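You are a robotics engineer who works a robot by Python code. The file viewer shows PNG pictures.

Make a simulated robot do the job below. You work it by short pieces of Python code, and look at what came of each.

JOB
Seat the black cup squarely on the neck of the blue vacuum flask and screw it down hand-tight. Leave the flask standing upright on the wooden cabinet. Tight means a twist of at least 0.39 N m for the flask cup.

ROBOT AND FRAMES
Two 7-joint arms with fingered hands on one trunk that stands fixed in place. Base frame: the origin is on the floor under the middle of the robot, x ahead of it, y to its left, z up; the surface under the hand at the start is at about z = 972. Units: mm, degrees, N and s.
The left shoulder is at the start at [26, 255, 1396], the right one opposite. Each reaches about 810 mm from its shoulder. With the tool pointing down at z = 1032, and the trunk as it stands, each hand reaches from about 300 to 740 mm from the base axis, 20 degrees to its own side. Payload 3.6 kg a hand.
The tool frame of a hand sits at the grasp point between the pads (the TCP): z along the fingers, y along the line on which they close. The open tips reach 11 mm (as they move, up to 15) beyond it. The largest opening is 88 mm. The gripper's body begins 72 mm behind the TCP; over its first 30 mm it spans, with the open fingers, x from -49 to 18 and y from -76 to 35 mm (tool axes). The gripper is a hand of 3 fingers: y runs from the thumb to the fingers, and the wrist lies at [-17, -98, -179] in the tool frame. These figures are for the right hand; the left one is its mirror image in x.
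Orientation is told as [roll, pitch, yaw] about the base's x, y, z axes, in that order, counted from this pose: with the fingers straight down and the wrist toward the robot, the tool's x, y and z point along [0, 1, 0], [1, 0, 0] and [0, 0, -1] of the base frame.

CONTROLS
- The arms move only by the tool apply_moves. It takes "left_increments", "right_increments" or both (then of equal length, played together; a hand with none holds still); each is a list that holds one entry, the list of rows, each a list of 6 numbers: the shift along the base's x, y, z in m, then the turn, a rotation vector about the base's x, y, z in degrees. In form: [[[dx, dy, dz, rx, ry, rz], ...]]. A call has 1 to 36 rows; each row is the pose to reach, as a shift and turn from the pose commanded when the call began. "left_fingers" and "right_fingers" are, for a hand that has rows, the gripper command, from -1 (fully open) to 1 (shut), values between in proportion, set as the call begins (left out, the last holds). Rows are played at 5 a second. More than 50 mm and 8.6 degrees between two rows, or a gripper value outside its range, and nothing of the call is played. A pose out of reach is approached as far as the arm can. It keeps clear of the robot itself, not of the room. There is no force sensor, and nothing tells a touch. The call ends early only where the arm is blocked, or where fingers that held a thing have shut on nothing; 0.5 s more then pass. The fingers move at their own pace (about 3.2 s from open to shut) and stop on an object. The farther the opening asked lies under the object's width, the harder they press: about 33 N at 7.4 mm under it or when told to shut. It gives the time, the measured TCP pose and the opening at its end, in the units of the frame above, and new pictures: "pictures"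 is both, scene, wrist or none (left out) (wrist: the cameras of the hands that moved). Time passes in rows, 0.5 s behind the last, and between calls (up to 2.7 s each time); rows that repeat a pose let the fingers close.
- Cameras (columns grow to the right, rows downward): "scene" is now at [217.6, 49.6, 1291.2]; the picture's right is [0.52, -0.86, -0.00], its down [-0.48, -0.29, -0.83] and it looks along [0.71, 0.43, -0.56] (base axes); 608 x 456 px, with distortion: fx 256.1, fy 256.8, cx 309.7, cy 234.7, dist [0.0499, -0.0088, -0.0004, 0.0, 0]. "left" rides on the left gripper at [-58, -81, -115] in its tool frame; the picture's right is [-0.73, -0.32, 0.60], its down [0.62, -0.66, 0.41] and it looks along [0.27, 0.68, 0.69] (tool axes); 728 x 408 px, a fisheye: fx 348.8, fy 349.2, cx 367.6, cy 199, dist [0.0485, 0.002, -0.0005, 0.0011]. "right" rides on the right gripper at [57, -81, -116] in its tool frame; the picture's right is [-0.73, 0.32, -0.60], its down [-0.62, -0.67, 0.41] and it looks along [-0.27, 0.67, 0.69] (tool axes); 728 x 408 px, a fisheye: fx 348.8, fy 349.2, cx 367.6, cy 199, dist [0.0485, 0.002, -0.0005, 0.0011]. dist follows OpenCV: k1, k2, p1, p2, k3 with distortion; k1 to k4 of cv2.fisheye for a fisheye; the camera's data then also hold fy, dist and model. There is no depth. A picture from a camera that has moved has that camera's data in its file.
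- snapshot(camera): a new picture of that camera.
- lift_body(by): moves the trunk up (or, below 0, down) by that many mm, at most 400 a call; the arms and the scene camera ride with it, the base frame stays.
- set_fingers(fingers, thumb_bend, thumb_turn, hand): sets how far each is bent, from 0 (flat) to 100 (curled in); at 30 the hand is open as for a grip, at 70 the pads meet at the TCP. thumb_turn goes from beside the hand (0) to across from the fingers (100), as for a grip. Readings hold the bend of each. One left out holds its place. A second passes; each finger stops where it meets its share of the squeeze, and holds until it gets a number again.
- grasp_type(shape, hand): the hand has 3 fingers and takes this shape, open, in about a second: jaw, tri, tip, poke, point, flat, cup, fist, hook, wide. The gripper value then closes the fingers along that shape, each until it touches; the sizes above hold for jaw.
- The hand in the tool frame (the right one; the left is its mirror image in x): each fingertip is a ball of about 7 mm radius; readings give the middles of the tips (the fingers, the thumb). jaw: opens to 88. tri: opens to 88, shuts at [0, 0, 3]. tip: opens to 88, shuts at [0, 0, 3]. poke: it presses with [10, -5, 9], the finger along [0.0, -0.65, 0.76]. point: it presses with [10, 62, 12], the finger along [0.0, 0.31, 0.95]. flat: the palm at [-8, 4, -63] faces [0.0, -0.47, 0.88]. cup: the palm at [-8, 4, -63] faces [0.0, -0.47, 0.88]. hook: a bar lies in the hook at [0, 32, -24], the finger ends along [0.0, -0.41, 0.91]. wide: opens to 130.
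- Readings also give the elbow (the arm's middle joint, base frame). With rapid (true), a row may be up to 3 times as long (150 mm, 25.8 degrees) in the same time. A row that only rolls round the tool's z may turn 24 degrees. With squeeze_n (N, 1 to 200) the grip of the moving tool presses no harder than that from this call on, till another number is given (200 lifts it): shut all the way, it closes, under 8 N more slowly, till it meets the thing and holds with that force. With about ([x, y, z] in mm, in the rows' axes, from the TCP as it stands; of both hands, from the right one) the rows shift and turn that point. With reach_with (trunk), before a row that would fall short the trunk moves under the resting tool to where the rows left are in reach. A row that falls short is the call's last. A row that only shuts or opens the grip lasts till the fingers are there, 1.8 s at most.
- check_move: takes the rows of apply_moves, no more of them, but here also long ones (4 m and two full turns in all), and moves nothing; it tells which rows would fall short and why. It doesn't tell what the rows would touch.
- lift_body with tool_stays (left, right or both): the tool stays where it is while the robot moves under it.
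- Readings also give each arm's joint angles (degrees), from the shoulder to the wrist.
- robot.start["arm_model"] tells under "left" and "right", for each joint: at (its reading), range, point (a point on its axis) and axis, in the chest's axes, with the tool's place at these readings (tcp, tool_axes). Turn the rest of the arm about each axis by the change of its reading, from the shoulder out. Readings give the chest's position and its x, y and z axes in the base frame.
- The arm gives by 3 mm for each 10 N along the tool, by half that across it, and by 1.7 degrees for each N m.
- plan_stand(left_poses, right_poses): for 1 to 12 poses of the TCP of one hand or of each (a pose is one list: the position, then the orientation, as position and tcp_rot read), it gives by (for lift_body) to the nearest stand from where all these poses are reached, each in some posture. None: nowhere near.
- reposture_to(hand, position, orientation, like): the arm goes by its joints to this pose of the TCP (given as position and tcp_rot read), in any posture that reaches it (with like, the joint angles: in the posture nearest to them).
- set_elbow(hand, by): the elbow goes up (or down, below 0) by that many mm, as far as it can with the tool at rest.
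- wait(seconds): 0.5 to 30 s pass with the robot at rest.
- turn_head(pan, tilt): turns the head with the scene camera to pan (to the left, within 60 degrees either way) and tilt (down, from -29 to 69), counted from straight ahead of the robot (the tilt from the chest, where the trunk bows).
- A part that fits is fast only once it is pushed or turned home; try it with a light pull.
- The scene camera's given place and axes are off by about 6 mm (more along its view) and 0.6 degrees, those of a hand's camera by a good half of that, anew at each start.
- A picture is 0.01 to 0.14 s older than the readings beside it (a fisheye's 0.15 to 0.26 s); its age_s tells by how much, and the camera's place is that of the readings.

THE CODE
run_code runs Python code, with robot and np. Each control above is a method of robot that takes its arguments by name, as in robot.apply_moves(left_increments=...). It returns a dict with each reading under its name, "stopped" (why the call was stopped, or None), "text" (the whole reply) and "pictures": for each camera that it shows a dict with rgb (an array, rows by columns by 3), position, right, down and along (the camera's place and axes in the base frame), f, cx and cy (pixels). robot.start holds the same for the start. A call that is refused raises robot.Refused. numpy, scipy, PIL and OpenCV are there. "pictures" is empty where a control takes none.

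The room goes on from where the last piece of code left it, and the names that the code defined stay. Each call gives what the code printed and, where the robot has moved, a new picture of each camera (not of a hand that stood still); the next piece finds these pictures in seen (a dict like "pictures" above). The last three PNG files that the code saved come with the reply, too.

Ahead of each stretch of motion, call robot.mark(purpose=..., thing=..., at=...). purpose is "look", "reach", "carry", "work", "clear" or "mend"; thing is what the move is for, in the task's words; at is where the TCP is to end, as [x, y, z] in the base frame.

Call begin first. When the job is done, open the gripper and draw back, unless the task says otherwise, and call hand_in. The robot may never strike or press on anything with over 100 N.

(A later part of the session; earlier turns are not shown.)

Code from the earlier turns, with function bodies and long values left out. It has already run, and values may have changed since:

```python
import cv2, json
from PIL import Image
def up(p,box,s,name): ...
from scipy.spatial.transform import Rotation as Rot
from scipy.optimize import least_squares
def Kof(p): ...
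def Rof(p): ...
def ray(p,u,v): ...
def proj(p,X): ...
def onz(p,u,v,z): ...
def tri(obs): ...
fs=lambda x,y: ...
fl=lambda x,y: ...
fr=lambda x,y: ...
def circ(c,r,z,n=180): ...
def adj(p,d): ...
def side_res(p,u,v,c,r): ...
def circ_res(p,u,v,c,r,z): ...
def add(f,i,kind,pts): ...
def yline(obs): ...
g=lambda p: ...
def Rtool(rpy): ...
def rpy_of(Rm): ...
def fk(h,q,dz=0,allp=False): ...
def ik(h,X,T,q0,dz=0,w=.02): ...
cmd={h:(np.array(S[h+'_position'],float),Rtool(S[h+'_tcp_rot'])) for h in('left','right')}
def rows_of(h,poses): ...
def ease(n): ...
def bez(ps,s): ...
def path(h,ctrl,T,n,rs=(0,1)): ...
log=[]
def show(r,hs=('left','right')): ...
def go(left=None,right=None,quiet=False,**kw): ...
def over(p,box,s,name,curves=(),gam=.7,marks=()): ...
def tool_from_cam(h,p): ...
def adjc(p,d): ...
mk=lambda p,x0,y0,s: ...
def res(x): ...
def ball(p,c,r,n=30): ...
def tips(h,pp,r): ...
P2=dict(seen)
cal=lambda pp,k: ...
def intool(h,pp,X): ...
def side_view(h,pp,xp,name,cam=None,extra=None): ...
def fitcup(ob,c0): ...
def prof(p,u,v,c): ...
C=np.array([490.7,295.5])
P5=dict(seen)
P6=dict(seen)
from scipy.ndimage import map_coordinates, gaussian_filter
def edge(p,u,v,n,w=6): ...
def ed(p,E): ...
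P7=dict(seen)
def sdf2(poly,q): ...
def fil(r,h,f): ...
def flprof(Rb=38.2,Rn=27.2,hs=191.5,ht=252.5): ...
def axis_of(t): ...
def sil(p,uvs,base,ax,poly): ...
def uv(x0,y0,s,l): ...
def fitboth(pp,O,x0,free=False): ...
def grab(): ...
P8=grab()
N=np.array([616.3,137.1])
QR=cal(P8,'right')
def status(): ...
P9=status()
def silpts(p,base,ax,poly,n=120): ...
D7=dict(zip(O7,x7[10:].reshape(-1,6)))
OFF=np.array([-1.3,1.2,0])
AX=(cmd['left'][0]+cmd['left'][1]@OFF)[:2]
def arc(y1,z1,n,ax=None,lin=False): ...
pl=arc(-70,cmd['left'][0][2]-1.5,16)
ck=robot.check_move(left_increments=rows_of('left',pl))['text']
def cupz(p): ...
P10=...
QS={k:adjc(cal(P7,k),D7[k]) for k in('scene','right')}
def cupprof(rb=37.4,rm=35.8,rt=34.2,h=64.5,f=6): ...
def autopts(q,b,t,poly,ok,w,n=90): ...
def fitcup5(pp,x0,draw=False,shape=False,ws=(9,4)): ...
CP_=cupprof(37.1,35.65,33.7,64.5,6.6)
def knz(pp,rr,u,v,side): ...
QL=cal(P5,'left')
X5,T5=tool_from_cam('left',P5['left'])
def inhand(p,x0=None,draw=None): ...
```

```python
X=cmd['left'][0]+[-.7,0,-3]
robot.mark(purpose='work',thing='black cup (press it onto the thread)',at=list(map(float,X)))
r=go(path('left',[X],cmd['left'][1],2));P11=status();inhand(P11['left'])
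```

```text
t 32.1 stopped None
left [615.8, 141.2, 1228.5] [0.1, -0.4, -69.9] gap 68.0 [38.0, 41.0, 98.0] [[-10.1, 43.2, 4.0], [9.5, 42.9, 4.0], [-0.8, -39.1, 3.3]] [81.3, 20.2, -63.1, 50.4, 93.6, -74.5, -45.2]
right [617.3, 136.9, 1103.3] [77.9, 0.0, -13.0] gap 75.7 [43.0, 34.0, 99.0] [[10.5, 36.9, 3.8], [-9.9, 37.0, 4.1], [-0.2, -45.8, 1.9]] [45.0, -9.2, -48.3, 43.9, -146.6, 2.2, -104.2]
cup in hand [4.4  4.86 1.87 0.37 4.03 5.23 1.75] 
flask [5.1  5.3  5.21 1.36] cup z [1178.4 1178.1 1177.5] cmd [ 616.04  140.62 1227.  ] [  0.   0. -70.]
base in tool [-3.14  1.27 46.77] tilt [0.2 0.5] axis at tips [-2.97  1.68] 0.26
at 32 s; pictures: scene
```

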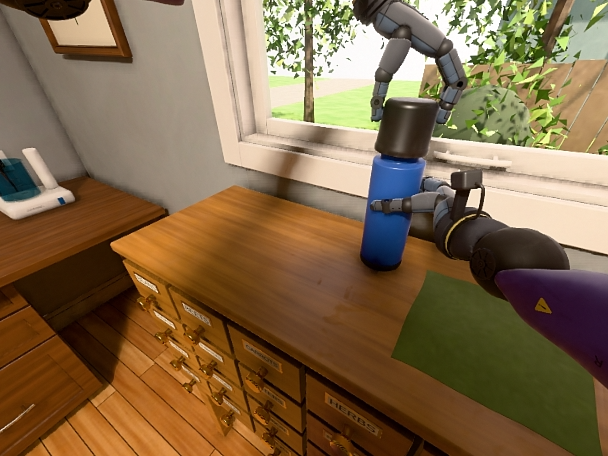

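```python
P11['scene']=seen['scene']
QS0=dict(QS)
def regscene(p):
    # tie the scene camera to the reference picture by the fixed background
    g0=cv2.cvtColor(P7['scene']['rgb'],cv2.COLOR_RGB2GRAY);g1=cv2.cvtColor(p['rgb'],cv2.COLOR_RGB2GRAY)
    p0=np.array([[436,154],[510,164],[427,270],[392,355],[381,268],[245,137],[268,119]],np.float32)[:,None]
    p1,st,_=cv2.calcOpticalFlowPyrLK(g0,g1,p0,None,winSize=(11,11),maxLevel=1)
    d=np.median((p1-p0)[:,0],axis=0);QS['scene']=dict(QS0['scene'],cx=QS0['scene']['cx']+d[0],cy=QS0['scene']['cy']+d[1]);return d
print(regscene(P9['scene']));c9=fitcup5(P9,[615,137,1184,0,0])
print(regscene(P11['scene']));c11=fitcup5(P11,[615,137,1178,1,-1],True)
```

```text
[-0.05 -0.02]
cup pose [ 614.52  136.62 1184.05    0.24    1.66] median res 0.622428120210512
[-0.12  1.14]
cup pose [ 614.66  138.69 1178.84    1.29   -1.75] median res 0.585830297368015
at 32 s; pictures: a.png, b.png
```

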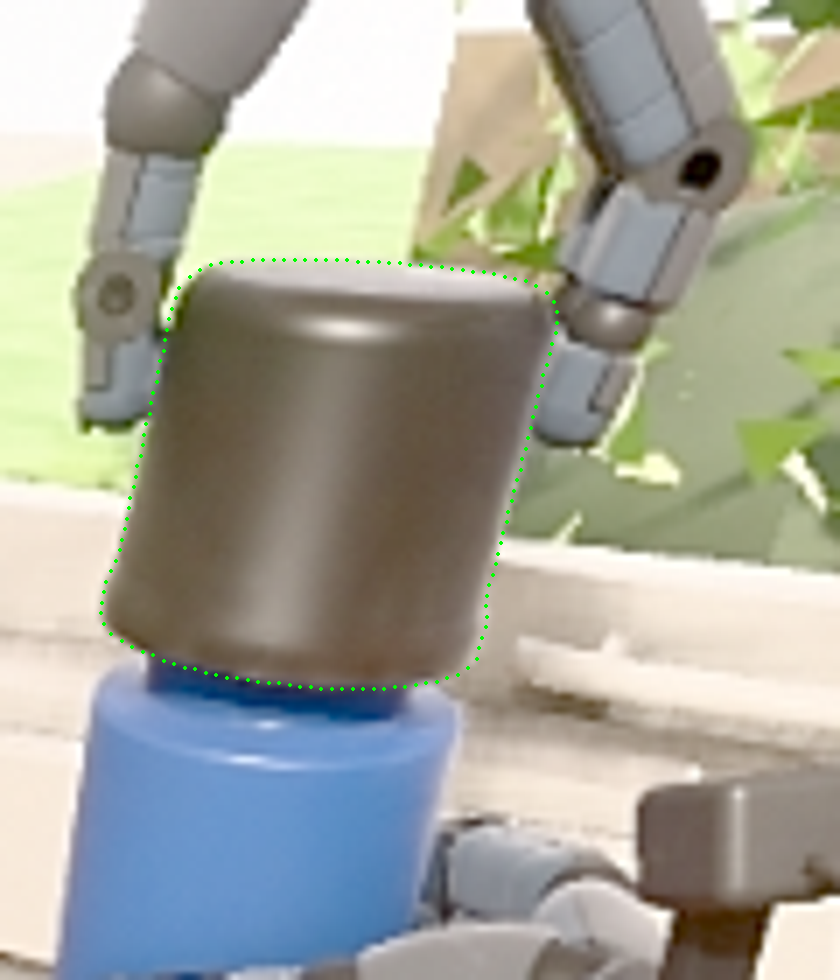

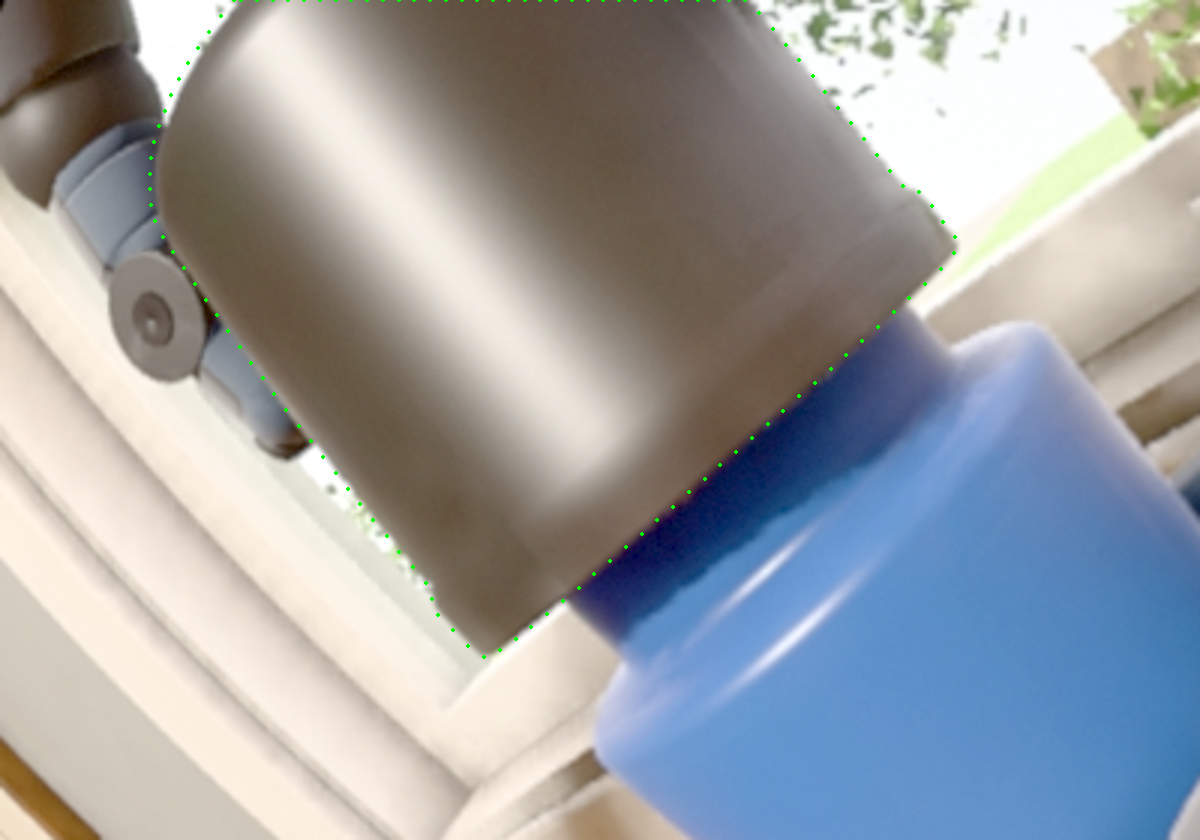

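```python
a0=axis_of([1.3,-1.75]);a1=axis_of([-.2,.1]);dR=Rot.from_rotvec(np.cross(a0,a1)).as_matrix()
X=cmd['left'][0]+[0,0,-7]
robot.mark(purpose='work',thing='black cup (seat it squarely on the thread)',at=list(map(float,X)))
r=go(path('left',[X],dR@cmd['left'][1],4,(0,.6)));P12=status();inhand(P12['left'])
P12['scene']=robot.snapshot(camera='scene')['pictures']['scene']
print(regscene(P12['scene']));c12=fitcup5(P12,[615.5,137,cupz(P12['right']).mean(),0,0],True)
```

```text
t 33.2 stopped None
left [615.1, 140.8, 1223.7] [0.6, -3.1, -70.0] gap 67.4 [38.0, 41.0, 98.0] [[-9.8, 41.9, 3.7], [9.8, 42.0, 4.2], [-0.8, -39.1, 3.3]] [80.5, 22.2, -64.6, 52.9, 96.5, -71.2, -45.8]
right [617.2, 136.5, 1103.1] [77.8, 0.2, -13.0] gap 75.7 [43.0, 34.0, 99.0] [[10.5, 36.9, 3.8], [-9.9, 37.0, 4.1], [-0.2, -45.8, 1.9]] [45.1, -9.1, -48.6, 43.8, -146.4, 2.1, -104.0]
cup in hand [3.93 3.53 1.97 1.21 3.54 5.24 2.35] 
flask [5.23 5.28 5.19 0.4 ] cup z [1173.5  1173.55 1173.7 ] cmd [ 616.04  140.62 1220.  ] [  0.78  -2.25 -70.02]
base in tool [-2.42  1.25 47.33] tilt [-0.72  0.46] axis at tips [-3.01  1.62] 0.21
[-0.01  1.25]
cup pose [ 615.1   137.15 1174.86   -1.06   -0.21] median res 0.7811729213126692
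at 33 s; pictures: scene, left, a.png, b.png
```

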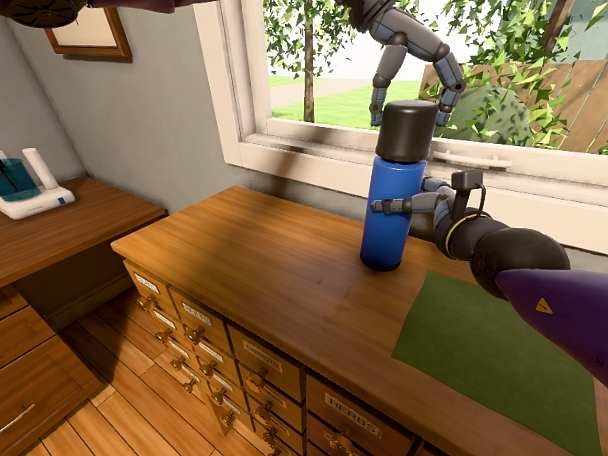

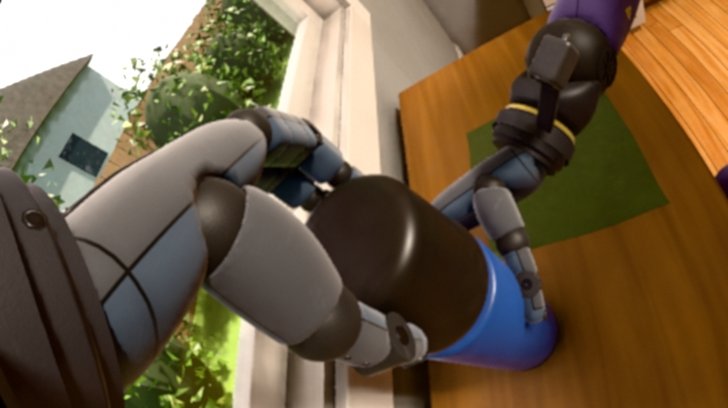

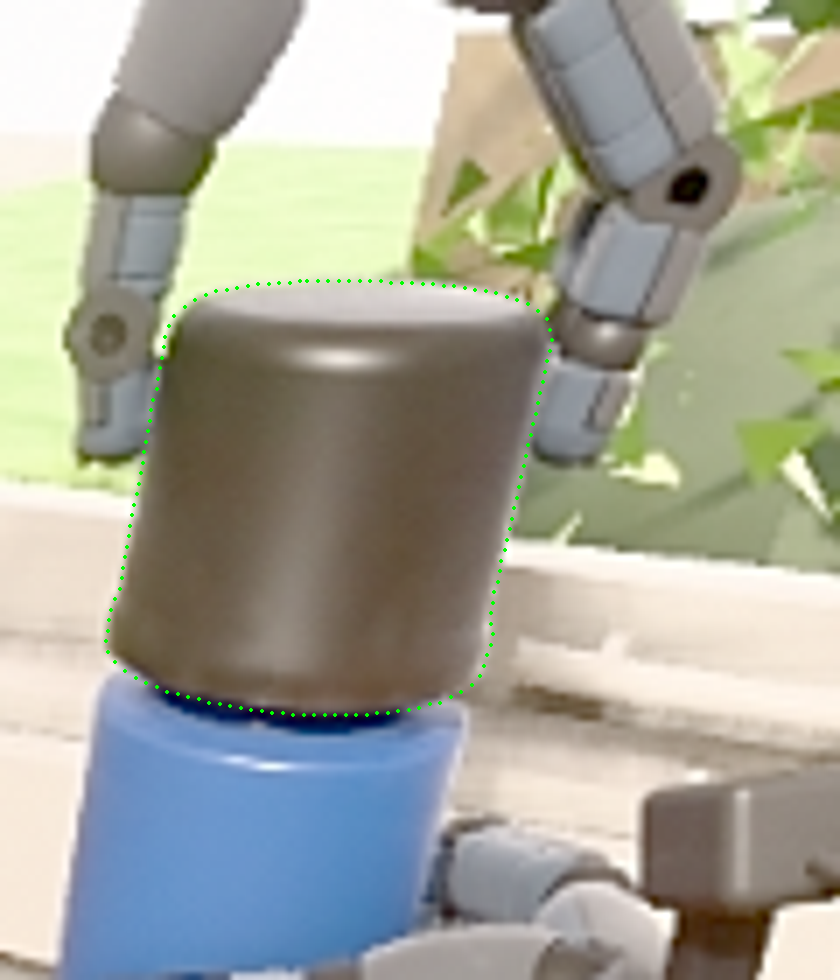

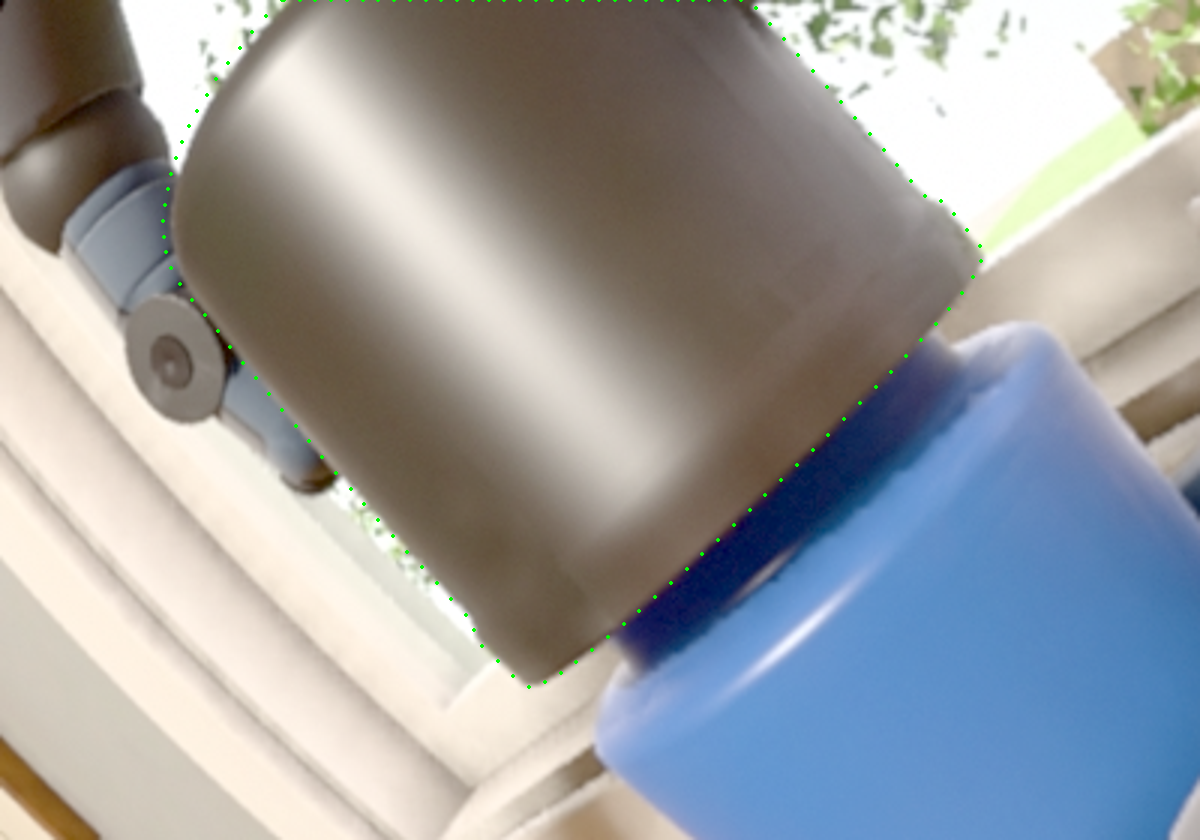

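```python
AX=np.array([615.3,137.6]);OFF=np.array([0,1.2,0])
def windback(z,y1=52):
    X0,T0=cmd['left'];y0=rpy_of(T0)[2];T1=Rtool([0,0,y1]);X1=np.r_[AX,z]-T1@OFF
    ps=[(X0,T0),(X1,Rtool([0,0,y0]))]
    n=int(np.ceil(abs(y1-y0)/20))+1;v=np.ones(n);v[0]=v[-1]=.5
    ps+=[(X1,Rtool([0,0,y0+(y1-y0)*s])) for s in np.cumsum(v)/v.sum()]
    robot.mark(purpose='work',thing='black cup (grip anew for the next turn)',at=list(map(float,X1)))
    return go(ps,left_fingers=-.92)
r=windback(1223);P13=status()
```

```text
t 36.5 stopped None
left [613.8, 137.7, 1222.9] [-0.1, 0.0, 52.2] gap 80.7 [32.0, 35.0, 97.0] [[-8.8, 49.7, 3.3], [10.2, 50.4, 3.1], [0.0, -50.4, 0.7]] [84.1, 9.3, -75.6, 62.9, 40.4, -105.1, 96.1]
right [617.3, 136.2, 1103.2] [77.9, 0.1, -12.9] gap 75.7 [43.0, 34.0, 99.0] [[10.5, 36.9, 3.8], [-9.9, 37.0, 4.1], [-0.2, -45.8, 1.9]] [45.0, -9.0, -48.4, 44.1, -146.5, 2.2, -104.1]
cup in hand [-0.38  1.05  0.67  1.04  4.76  1.16  4.35] 
flask [ 5.06  5.25  5.26 -0.25] cup z [1173.5  1173.5  1173.55] cmd [ 614.56  136.65 1223.  ] [ 0.  0. 52.]
at 36 s; pictures: scene, left
```

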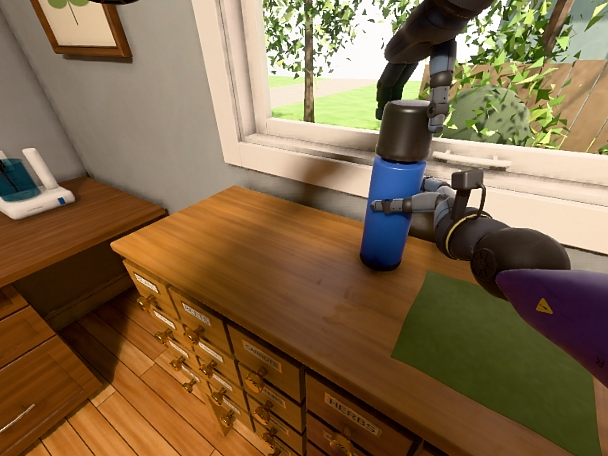

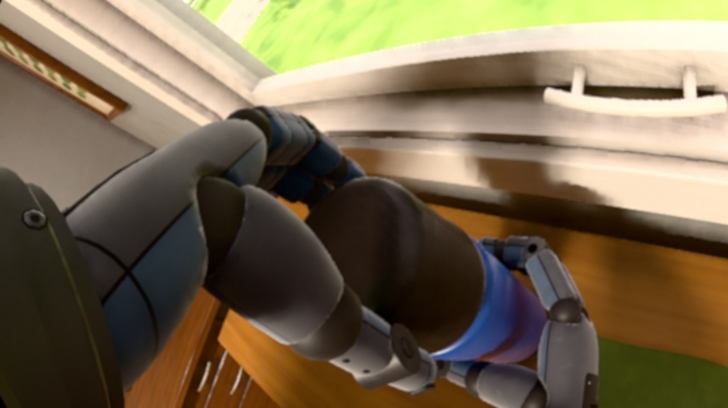

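```python
inhand(P13['left'])
def bgrot(p,ref):
    # turn of the right hand, from the fixed background in its camera
    g0=cv2.cvtColor(ref['rgb'],cv2.COLOR_RGB2GRAY);g1=cv2.cvtColor(p['rgb'],cv2.COLOR_RGB2GRAY)
    m=np.zeros_like(g0);m[5:90,300:560]=255;m[250:400,3:190]=255
    p0=cv2.goodFeaturesToTrack(g0,60,.02,6,mask=m);p1,st,_=cv2.calcOpticalFlowPyrLK(g0,g1,p0,None,winSize=(15,15))
    a=np.array([ray(QR,*x) for x in p0[:,0]]);b=np.array([ray(QR,*x) for x in p1[:,0]])
    return least_squares(lambda w:(Rot.from_rotvec(np.radians(w)).apply(b)-a).ravel()*349/.3,np.zeros(3),loss='cauchy').x
def stroke(sq,dz,y1=-70):
    y0=rpy_of(cmd['left'][1])[2];pl=arc(y1,cmd['left'][0][2]-dz,int(np.ceil(abs(y1-y0)/8.3+.9)))
    robot.mark(purpose='work',thing='black cup (screw it down)',at=list(map(float,pl[-1][0])))
    r=go([cmd['left']],left_fingers=1,squeeze_n=sq)
    if r['stopped'] or not 58<r['left_finger_gap']<74: return r
    return go(pl)
r=stroke(14,2);P14=status();inhand(P14['left']);print(bgrot(P14['right'],P13['right']))
over(P14['right'],(0,0,560,408),2,'b.png',[],.6)
```

```text
base in tool [-0.7   1.51 45.81] tilt [-0.62 -2.32] axis at tips [-1.21 -0.39] 0.55
t 38.0 stopped None
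left [614.1, 137.5, 1222.8] [-0.1, -0.2, 52.0] gap 67.7 [40.0, 39.0, 99.0] [[-9.1, 40.4, 2.8], [9.6, 41.4, 3.3], [0.3, -40.7, 2.9]] [84.1, 9.3, -75.7, 63.0, 40.3, -105.0, 96.0]
right [617.3, 136.3, 1103.2] [77.9, 0.1, -13.0] gap 75.7 [43.0, 34.0, 99.0] [[10.5, 36.9, 3.8], [-9.9, 37.0, 4.1], [-0.2, -45.8, 1.9]] [45.0, -9.0, -48.4, 44.0, -146.5, 2.2, -104.1]
t 41.6 stopped None
left [611.8, 138.2, 1221.1] [0.0, -0.5, -69.7] gap 67.1 [40.0, 39.0, 99.0] [[-9.1, 40.4, 2.8], [9.6, 41.4, 3.3], [0.3, -42.6, 3.5]] [80.4, 20.5, -63.0, 51.6, 93.0, -73.9, -44.4]
right [617.4, 136.4, 1103.2] [77.8, 0.1, -13.1] gap 76.9 [43.0, 33.0, 99.0] [[10.4, 37.0, 4.9], [-10.1, 36.4, 4.4], [-0.4, -47.0, 2.9]] [44.9, -9.2, -48.2, 43.9, -146.7, 2.0, -104.3]
cup in hand [ 2.12 -0.61  1.48  2.5  -2.25  0.68  3.58] 
flask [ 4.83  5.36  5.22 -0.32] cup z [1172.2  1172.25 1172.55] cmd [ 614.89  138.73 1221.  ] [  0.   0. -70.]
base in tool [-0.26  0.61 44.95] tilt [-1.   -2.17] axis at tips [-1.08 -1.17] 0.31
[-0.04 -0.12 -0.1 ]
at 42 s; pictures: scene, left, b.png
```

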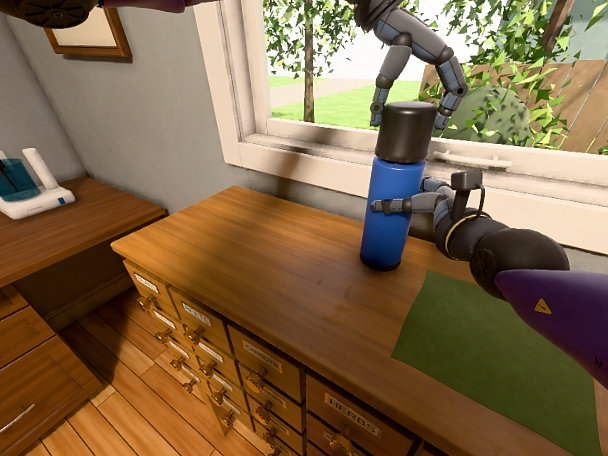

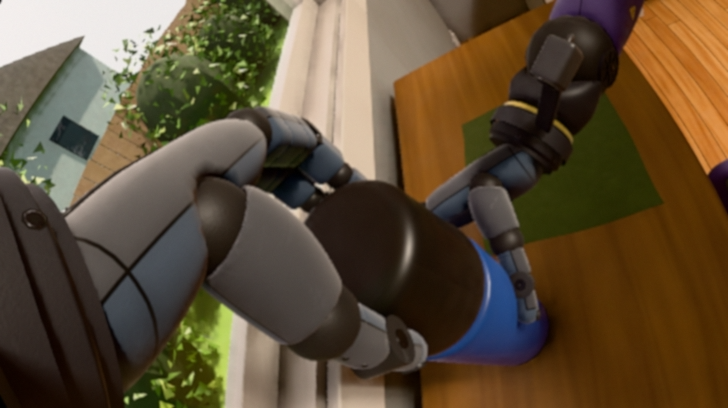

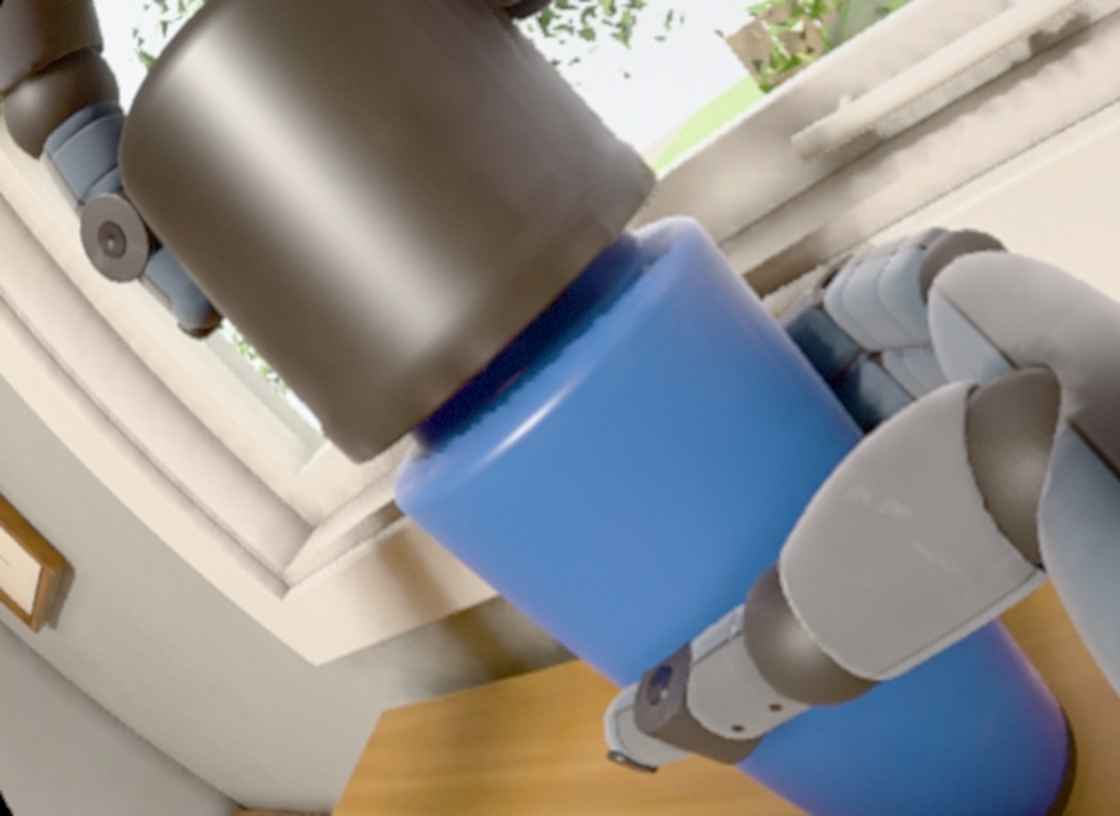

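```python
OFF=np.array([0,1.8,0]);hist=[P13,P14]
def cycle(sq=14):
    z0=cupz(hist[-1]['right']).mean()
    r=windback(z0+50.5)
    if r['stopped']: return False
    pa=status()
    r=stroke(sq,1.3);pb=status();hist.extend([pa,pb])
    z1=cupz(pb['right']).mean();w=bgrot(pb['right'],pa['right']);lag=r['left_tcp_rot'][2]+70
    print('==> sank',round(z0-z1,2),'right turned',w,'left lag',round(lag,2))
    return (not r['stopped']) and z0-z1>.8 and abs(w[2])<.3 and lag<.6
for i in range(2):
    if not cycle(): break
over(hist[-1]['right'],(0,0,560,408),2,'b.png',[],.6)
```

```text
t 44.9 stopped None
left [613.7, 136.9, 1223.1] [0.0, -0.2, 52.0] gap 81.9 [31.0, 33.0, 98.0] [[-9.1, 50.0, 2.5], [10.1, 50.0, 2.4], [0.3, -49.6, 1.0]] [84.6, 9.2, -76.8, 62.7, 41.4, -104.7, 96.5]
right [618.2, 135.6, 1105.1] [77.9, 0.1, -12.9] gap 77.2 [43.0, 33.0, 99.0] [[10.4, 37.0, 4.9], [-10.1, 36.4, 4.4], [0.1, -45.8, 2.8]] [45.0, -9.0, -48.5, 44.1, -146.5, 2.1, -104.1]
cup in hand [-1.82 -0.57 -0.87  0.07  3.97  3.43  3.86] 
flask [ 5.02  5.41  5.19 -0.86] cup z [1172.15 1172.05 1172.5 ] cmd [ 614.19  136.18 1222.83] [ 0.  0. 52.]
t 46.3 stopped None
left [613.8, 135.6, 1221.9] [0.0, -0.2, 52.0] gap 66.3 [39.0, 40.0, 99.0] [[-10.1, 41.1, 2.4], [9.8, 41.2, 2.2], [0.5, -40.4, 2.0]] [84.6, 9.2, -76.8, 62.6, 41.5, -104.6, 96.5]
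right [618.3, 135.6, 1105.1] [77.9, 0.1, -12.9] gap 77.2 [43.0, 33.0, 99.0] [[10.4, 37.0, 4.9], [-10.1, 36.4, 4.4], [0.1, -45.8, 2.8]] [45.0, -9.0, -48.5, 44.1, -146.4, 2.1, -104.1]
t 49.9 stopped None
left [614.0, 139.2, 1220.9] [-0.1, -0.3, -69.8] gap 66.4 [39.0, 41.0, 99.0] [[-10.1, 41.1, 2.4], [9.8, 41.2, 2.2], [0.5, -40.4, 2.0]] [80.1, 20.5, -62.4, 51.7, 92.5, -74.2, -44.5]
right [618.4, 136.0, 1105.1] [77.9, 0.1, -13.2] gap 77.2 [43.0, 33.0, 98.0] [[10.4, 37.0, 4.9], [-10.1, 36.4, 4.4], [0.1, -45.8, 2.8]] [44.9, -9.2, -48.2, 43.8, -146.6, 2.0, -104.3]
cup in hand [ 0.25 -0.27 -1.13 -0.21 -1.72  1.68  4.23] 
flask [ 5.1   5.34  5.12 -0.73] cup z [1170.8  1171.15 1171.35] cmd [ 614.68  139.29 1221.53] [  0.   0. -70.]
==> sank 1.23 right turned [-0.15 -0.04 -0.12] left lag 0.2
t 53.2 stopped None
left [613.4, 135.9, 1221.2] [-0.1, 0.0, 52.1] gap 80.8 [32.0, 34.0, 98.0] [[-9.9, 50.7, 3.1], [9.8, 49.5, 3.0], [-0.1, -50.2, 1.0]] [83.3, 9.0, -74.4, 62.9, 39.1, -105.5, 95.6]
right [618.3, 135.6, 1105.1] [77.9, 0.1, -12.9] gap 77.5 [43.0, 33.0, 99.0] [[10.4, 37.0, 4.9], [-10.1, 36.4, 4.4], [0.1, -45.8, 2.8]] [45.0, -9.0, -48.5, 44.1, -146.4, 2.1, -104.1]
cup in hand [-0.58 -0.54  0.32  0.69  4.75  2.23  2.67] 
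flask [ 5.07  5.41  5.23 -0.63] cup z [1170.55 1170.55 1171.  ] cmd [ 614.19  136.18 1221.6 ] [ 0.  0. 52.]
t 54.5 stopped None
left [613.0, 135.6, 1221.3] [-0.2, -0.2, 51.9] gap 65.8 [39.0, 42.0, 99.0] [[-9.5, 42.1, 3.7], [9.9, 42.1, 2.9], [0.0, -40.3, 2.8]] [83.3, 9.1, -74.5, 63.2, 39.0, -105.5, 95.6]
right [618.4, 135.4, 1105.2] [77.9, 0.2, -12.9] gap 77.5 [43.0, 33.0, 99.0] [[10.4, 37.0, 4.9], [-10.1, 36.4, 4.4], [0.1, -45.8, 2.8]] [45.1, -9.0, -48.6, 44.0, -146.4, 2.1, -104.1]
t 58.1 stopped None
left [615.5, 140.6, 1220.4] [-0.1, -0.4, -68.9] gap 65.3 [39.0, 43.0, 97.0] [[-9.5, 42.1, 3.7], [9.9, 42.1, 2.9], [-4.2, -39.4, 2.6]] [80.2, 20.4, -62.3, 51.5, 92.2, -74.0, -43.7]
right [619.2, 136.3, 1105.6] [78.0, -0.3, -14.1] gap 76.3 [43.0, 34.0, 98.0] [[10.0, 35.5, 4.0], [-9.9, 36.5, 3.6], [0.5, -46.7, 2.3]] [43.7, -10.2, -44.7, 44.3, -148.9, 2.8, -105.9]
cup in hand [ 3.07  3.63  0.03 -0.96  3.07  4.58  1.7 ] 
flask [ 4.73  4.9   4.65 -1.26] cup z [1169.2  1169.25 1169.9 ] cmd [ 614.68  139.29 1220.3 ] [  0.   0. -70.]
==> sank 1.65 right turned [-0.09 -0.21 -0.94] left lag 1.1
at 58 s; pictures: scene, b.png
```

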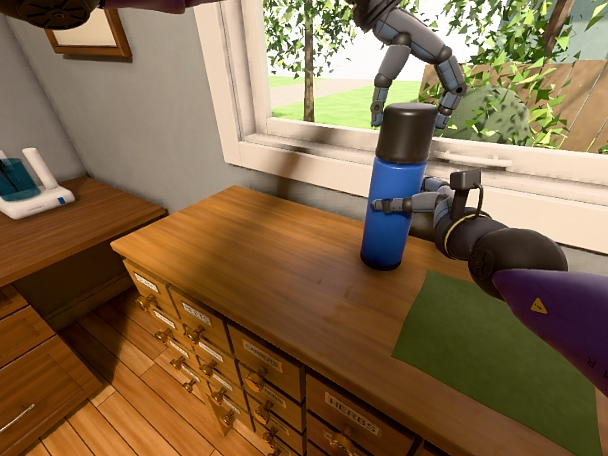

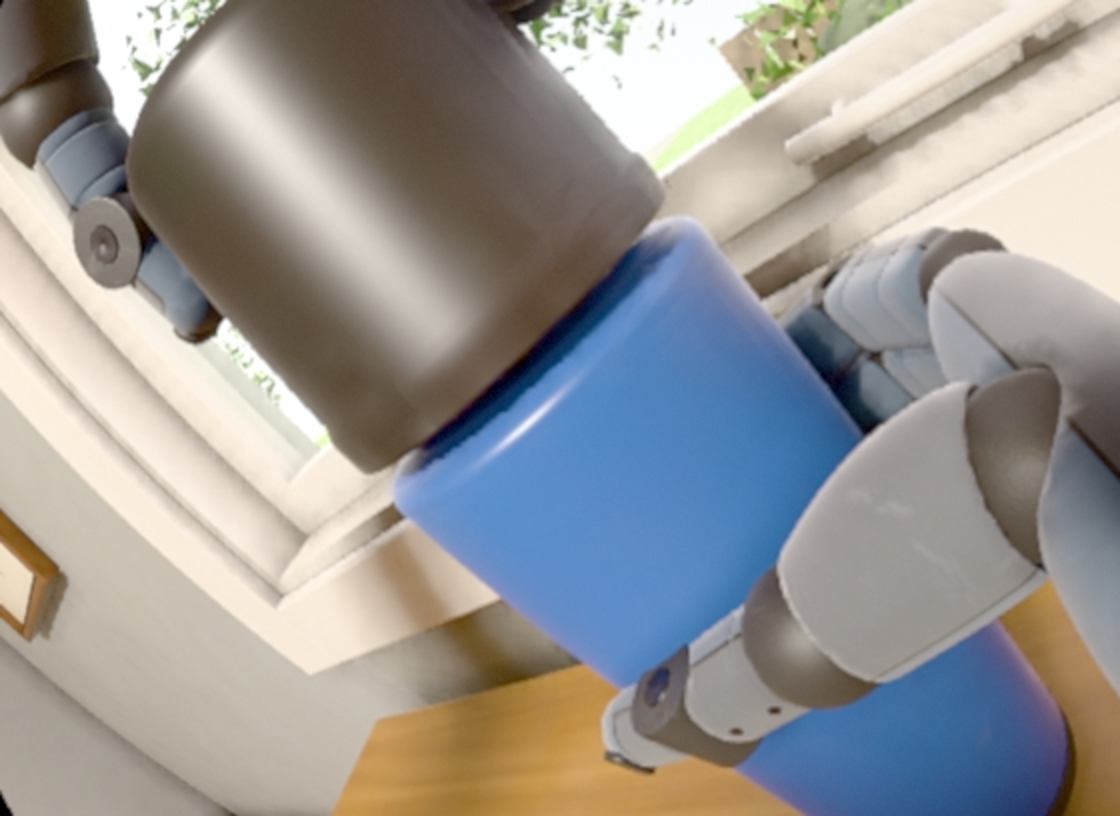

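```python
pl=arc(-76,cmd['left'][0][2],3)
ck=robot.check_move(left_increments=rows_of('left',pl))['text'];print(ck)
if ck.startswith('every'):
    robot.mark(purpose='work',thing='black cup (snug it hand-tight)',at=list(map(float,pl[-1][0])))
    r=go(pl);P20=status();print(bgrot(P20['right'],hist[-2]['right']),r['left_tcp_rot'][2]+76)
    over(P20['right'],(0,0,560,408),2,'b.png',[],.6)
```

```text
every row is in reach
left fingertips at the last pose, as now bent (base frame): [[615.0, 97.0, 1217.0], [634.0, 102.0, 1217.0], [601.0, 177.0, 1217.0]]
t 59.2 stopped None
left [616.1, 139.5, 1219.5] [0.2, -0.4, -74.3] gap 64.7 [38.0, 43.0, 98.0] [[-9.5, 42.1, 3.7], [9.9, 42.1, 2.9], [-1.9, -39.6, 2.8]] [81.0, 18.0, -61.4, 46.0, 94.1, -77.0, -51.8]
right [619.6, 136.3, 1105.4] [77.8, -0.3, -14.3] gap 75.6 [44.0, 34.0, 98.0] [[10.0, 35.5, 4.0], [-9.9, 36.5, 3.6], [0.5, -46.7, 2.3]] [43.4, -10.6, -43.8, 44.1, -149.5, 2.9, -106.3]
cup in hand [ 3.09  3.86 -0.23 -1.58  3.25  4.53  1.7 ] 
flask [ 4.58  4.62  4.49 -1.6 ] cup z [1169.3  1169.6  1170.25] cmd [ 614.86  139.35 1220.3 ] [  0.   0. -76.]
[-0.21 -0.38 -1.26] 1.7000000000000028
at 59 s; pictures: scene, left, b.png
```

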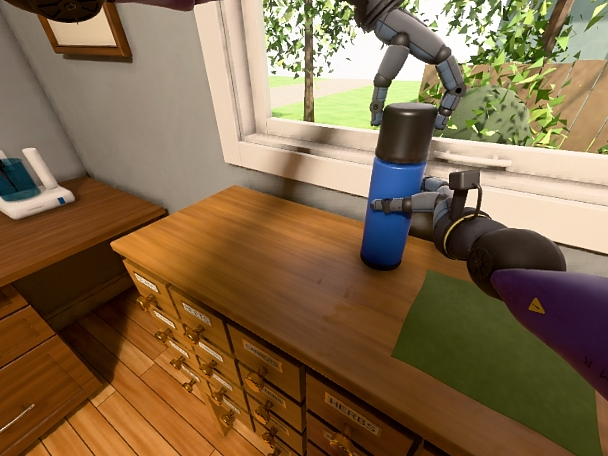

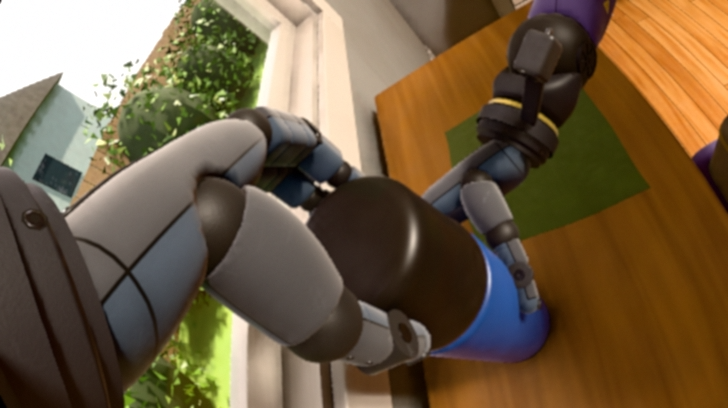

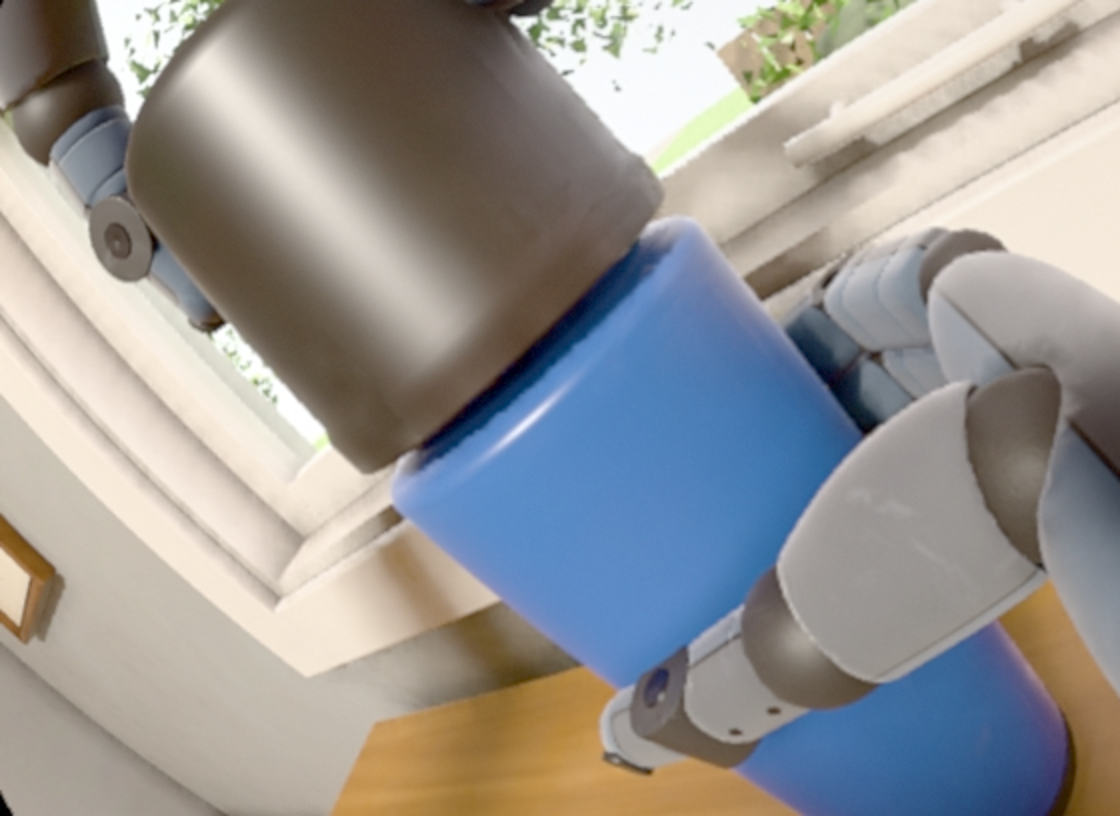

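```python
P20['scene']=seen['scene']
def lean(p,zb):
    q=dict(QS0['right'],rgb=p['rgb']);w=N-q['position'][:2];D=np.linalg.norm(w);w/=D;n=np.array([-w[1],w[0]]);out=[]
    for zs,rf in((np.arange(zb+13,zb+48,3),lambda z:35.9-(z-zb-9)*.045),(np.arange(1128,1158,3),lambda z:38.2)):
        mids=[]
        for z in zs:
            an=[]
            for sg in(1,-1):
                rr=rf(z);Xp=np.r_[N+sg*n*rr*np.sqrt(1-(rr/D)**2)-w*rr*rr/D,z];u=proj(q,[Xp,Xp+[0,0,1]]);t=u[1]-u[0];nn=np.array([t[1],-t[0]])/np.linalg.norm(t)
                if u[0,1]<7: break
                s_,_=edge(q,*u[0],nn,7);d=ray(q,*(u[0]+s_*nn));an.append(np.arctan2(d[:2]@n,d[:2]@w))
            if len(an)==2: mids.append((z,np.mean(an)*D,D*np.sin((an[0]-an[1])/2)))
        m=np.array(mids);k=np.polyfit(m[:,0]-1167,m[:,1],1);k2=np.polyfit(m[:,0]-1167,m[:,2],1);out+=[np.degrees(k[0]),k[1],k2[1]]
    return np.array(out)
for pp,z in((P13,1174.5),(hist[2],1173.3),(hist[4],1172),(P20,1170.7)): print('cup lean,offset,R | flask lean,offset,R',lean(pp['right'],z))
print(regscene(P20['scene']));c20=fitcup5(P20,[615.5,137,1170.5,0,0],True)
ims=[]
for pp in(P13,P20):
    ims.append(np.array(Image.fromarray((255*(pp['right']['rgb']/255.)**.5).astype(np.uint8)).rotate(-41,Image.BICUBIC,center=(260,160)).crop((130,40,390,260)).resize((780,660),Image.BICUBIC)))
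Image.fromarray(np.hstack(ims)).save('c.png')
```

```text
cup lean,offset,R | flask lean,offset,R [-2.62  1.72 35.87  0.19  0.56 37.7 ]
cup lean,offset,R | flask lean,offset,R [-1.32  1.53 36.28  0.25  1.03 37.52]
cup lean,offset,R | flask lean,offset,R [-1.2   1.41 36.25  0.29  1.02 37.53]
cup lean,offset,R | flask lean,offset,R [-0.6   1.72 37.   -0.01  1.48 37.85]
[-0.07  0.43]
cup pose [ 614.09  137.24 1171.27   -0.32   -0.39] median res 0.7997802825087073
at 59 s; pictures: a.png, b.png, c.png
```

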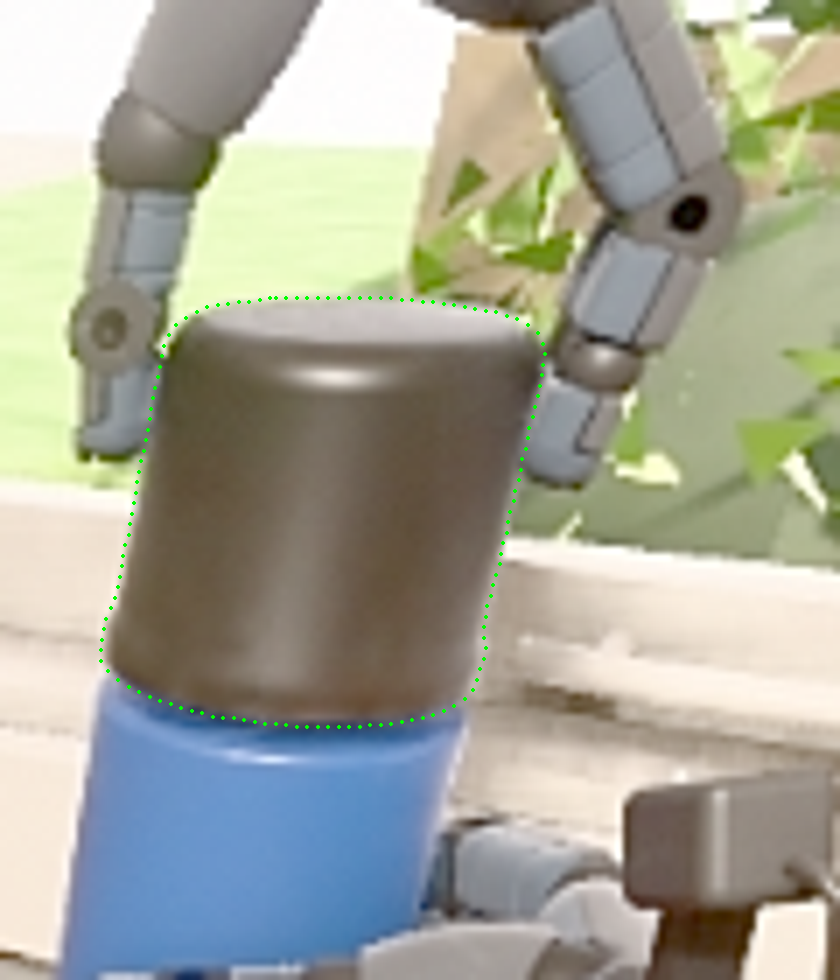

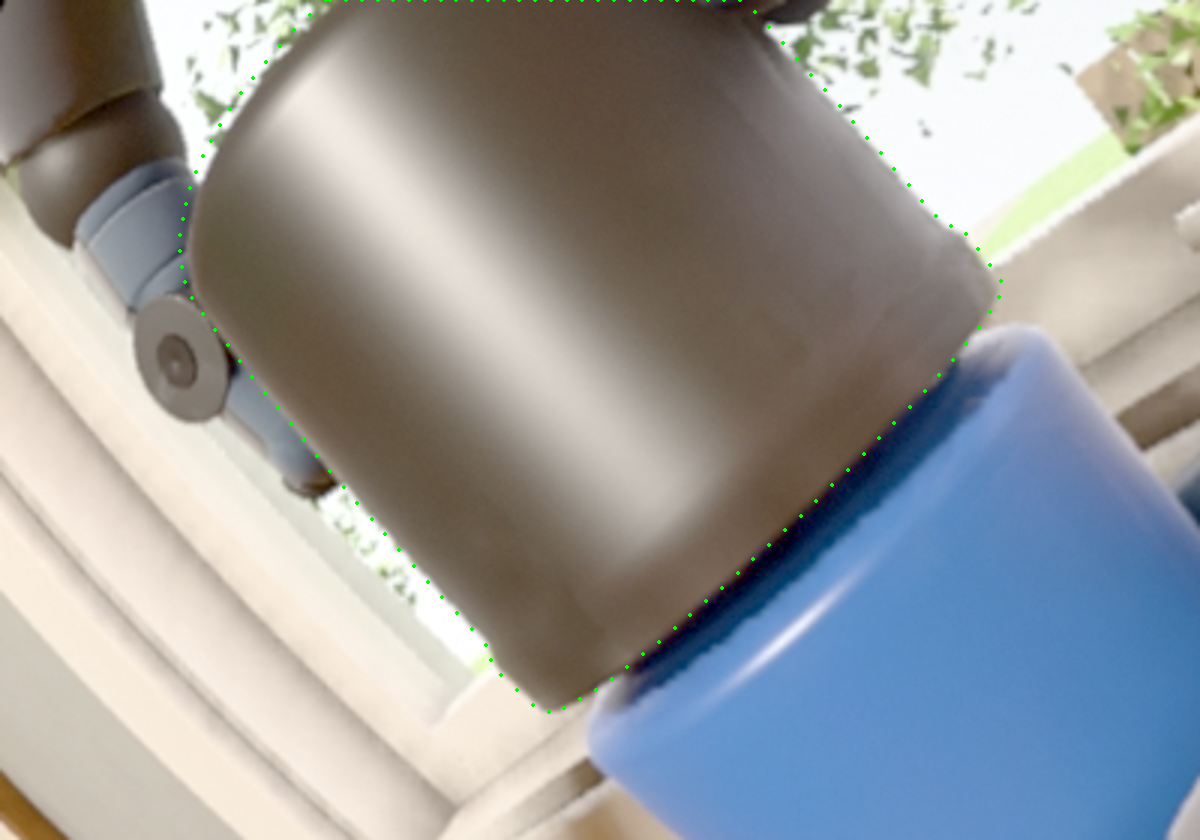

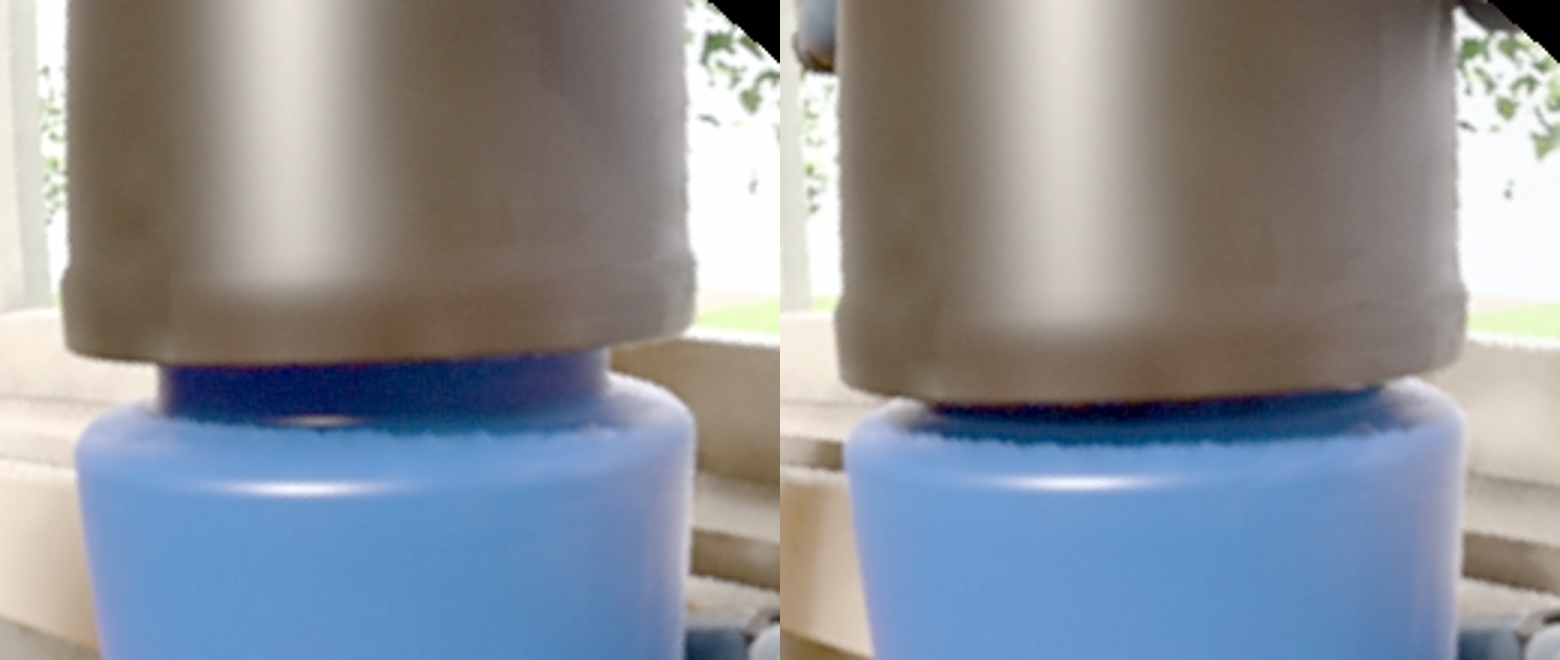

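```python
X0=cmd['left'][0];XE=np.array([520,250,1320.])
pl=path('left',[X0+[0,0,70],X0+[-5,5,105],XE],Rtool([0,0,-35]),12,(.25,1))
ck=robot.check_move(left_increments=rows_of('left',pl))['text'];print(ck)
if ck.startswith('every'):
    robot.mark(purpose='clear',thing='black cup and blue vacuum flask',at=list(map(float,XE)))
    r=go([cmd['left']],left_fingers=-1)
    Pf=status();print(bgrot(Pf['right'],hist[-2]['right']))
    if r['left_finger_gap']>78: r=go(pl,[cmd['right']]*len(pl),right_fingers=-1)
```

```text
every row is in reach
left fingertips at the last pose, as now bent (base frame): [[548.0, 218.0, 1317.0], [560.0, 235.0, 1317.0], [486.0, 271.0, 1317.0]]
t 60.4 stopped None
left [615.0, 140.8, 1219.5] [0.1, -0.1, -76.2] gap 86.3 [30.0, 26.0, 97.0] [[-10.2, 51.7, 2.9], [9.9, 52.4, 3.1], [0.6, -52.0, 1.0]] [81.1, 17.7, -61.3, 45.6, 94.4, -78.1, -53.3]
right [617.7, 136.8, 1103.9] [77.9, 0.2, -12.9] gap 76.2 [43.0, 34.0, 99.0] [[10.0, 35.5, 4.0], [-9.9, 36.5, 3.6], [-0.8, -47.0, 2.0]] [44.9, -9.0, -48.1, 44.4, -146.6, 2.5, -104.2]
cup in hand [-0.39  0.26 -2.17 -2.08  0.06  5.07  3.75] 
flask [ 4.73  5.21  5.   -0.83] cup z [1168.5 1169.2 1169.1] cmd [ 614.86  139.35 1220.3 ] [  0.   0. -76.]
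[-0.05  0.02 -0.09]
t 63.8 stopped None
left [516.4, 253.7, 1318.7] [-0.1, -0.3, -35.0] gap 86.3 [30.0, 25.0, 97.0] [[-10.2, 51.7, 2.9], [9.9, 52.4, 3.1], [0.6, -52.0, 1.0]] [85.0, 53.4, -63.2, 99.0, 83.8, -75.5, 9.3]
right [617.1, 137.7, 1104.1] [77.9, 0.3, -12.8] gap 129.1 [15.0, 0.0, 100.0] [[10.7, 72.1, -11.1], [-9.9, 71.5, -10.6], [0.2, -71.0, -13.1]] [44.8, -8.9, -48.4, 44.3, -146.4, 2.3, -104.2]
at 64 s; pictures: scene, right, left
```

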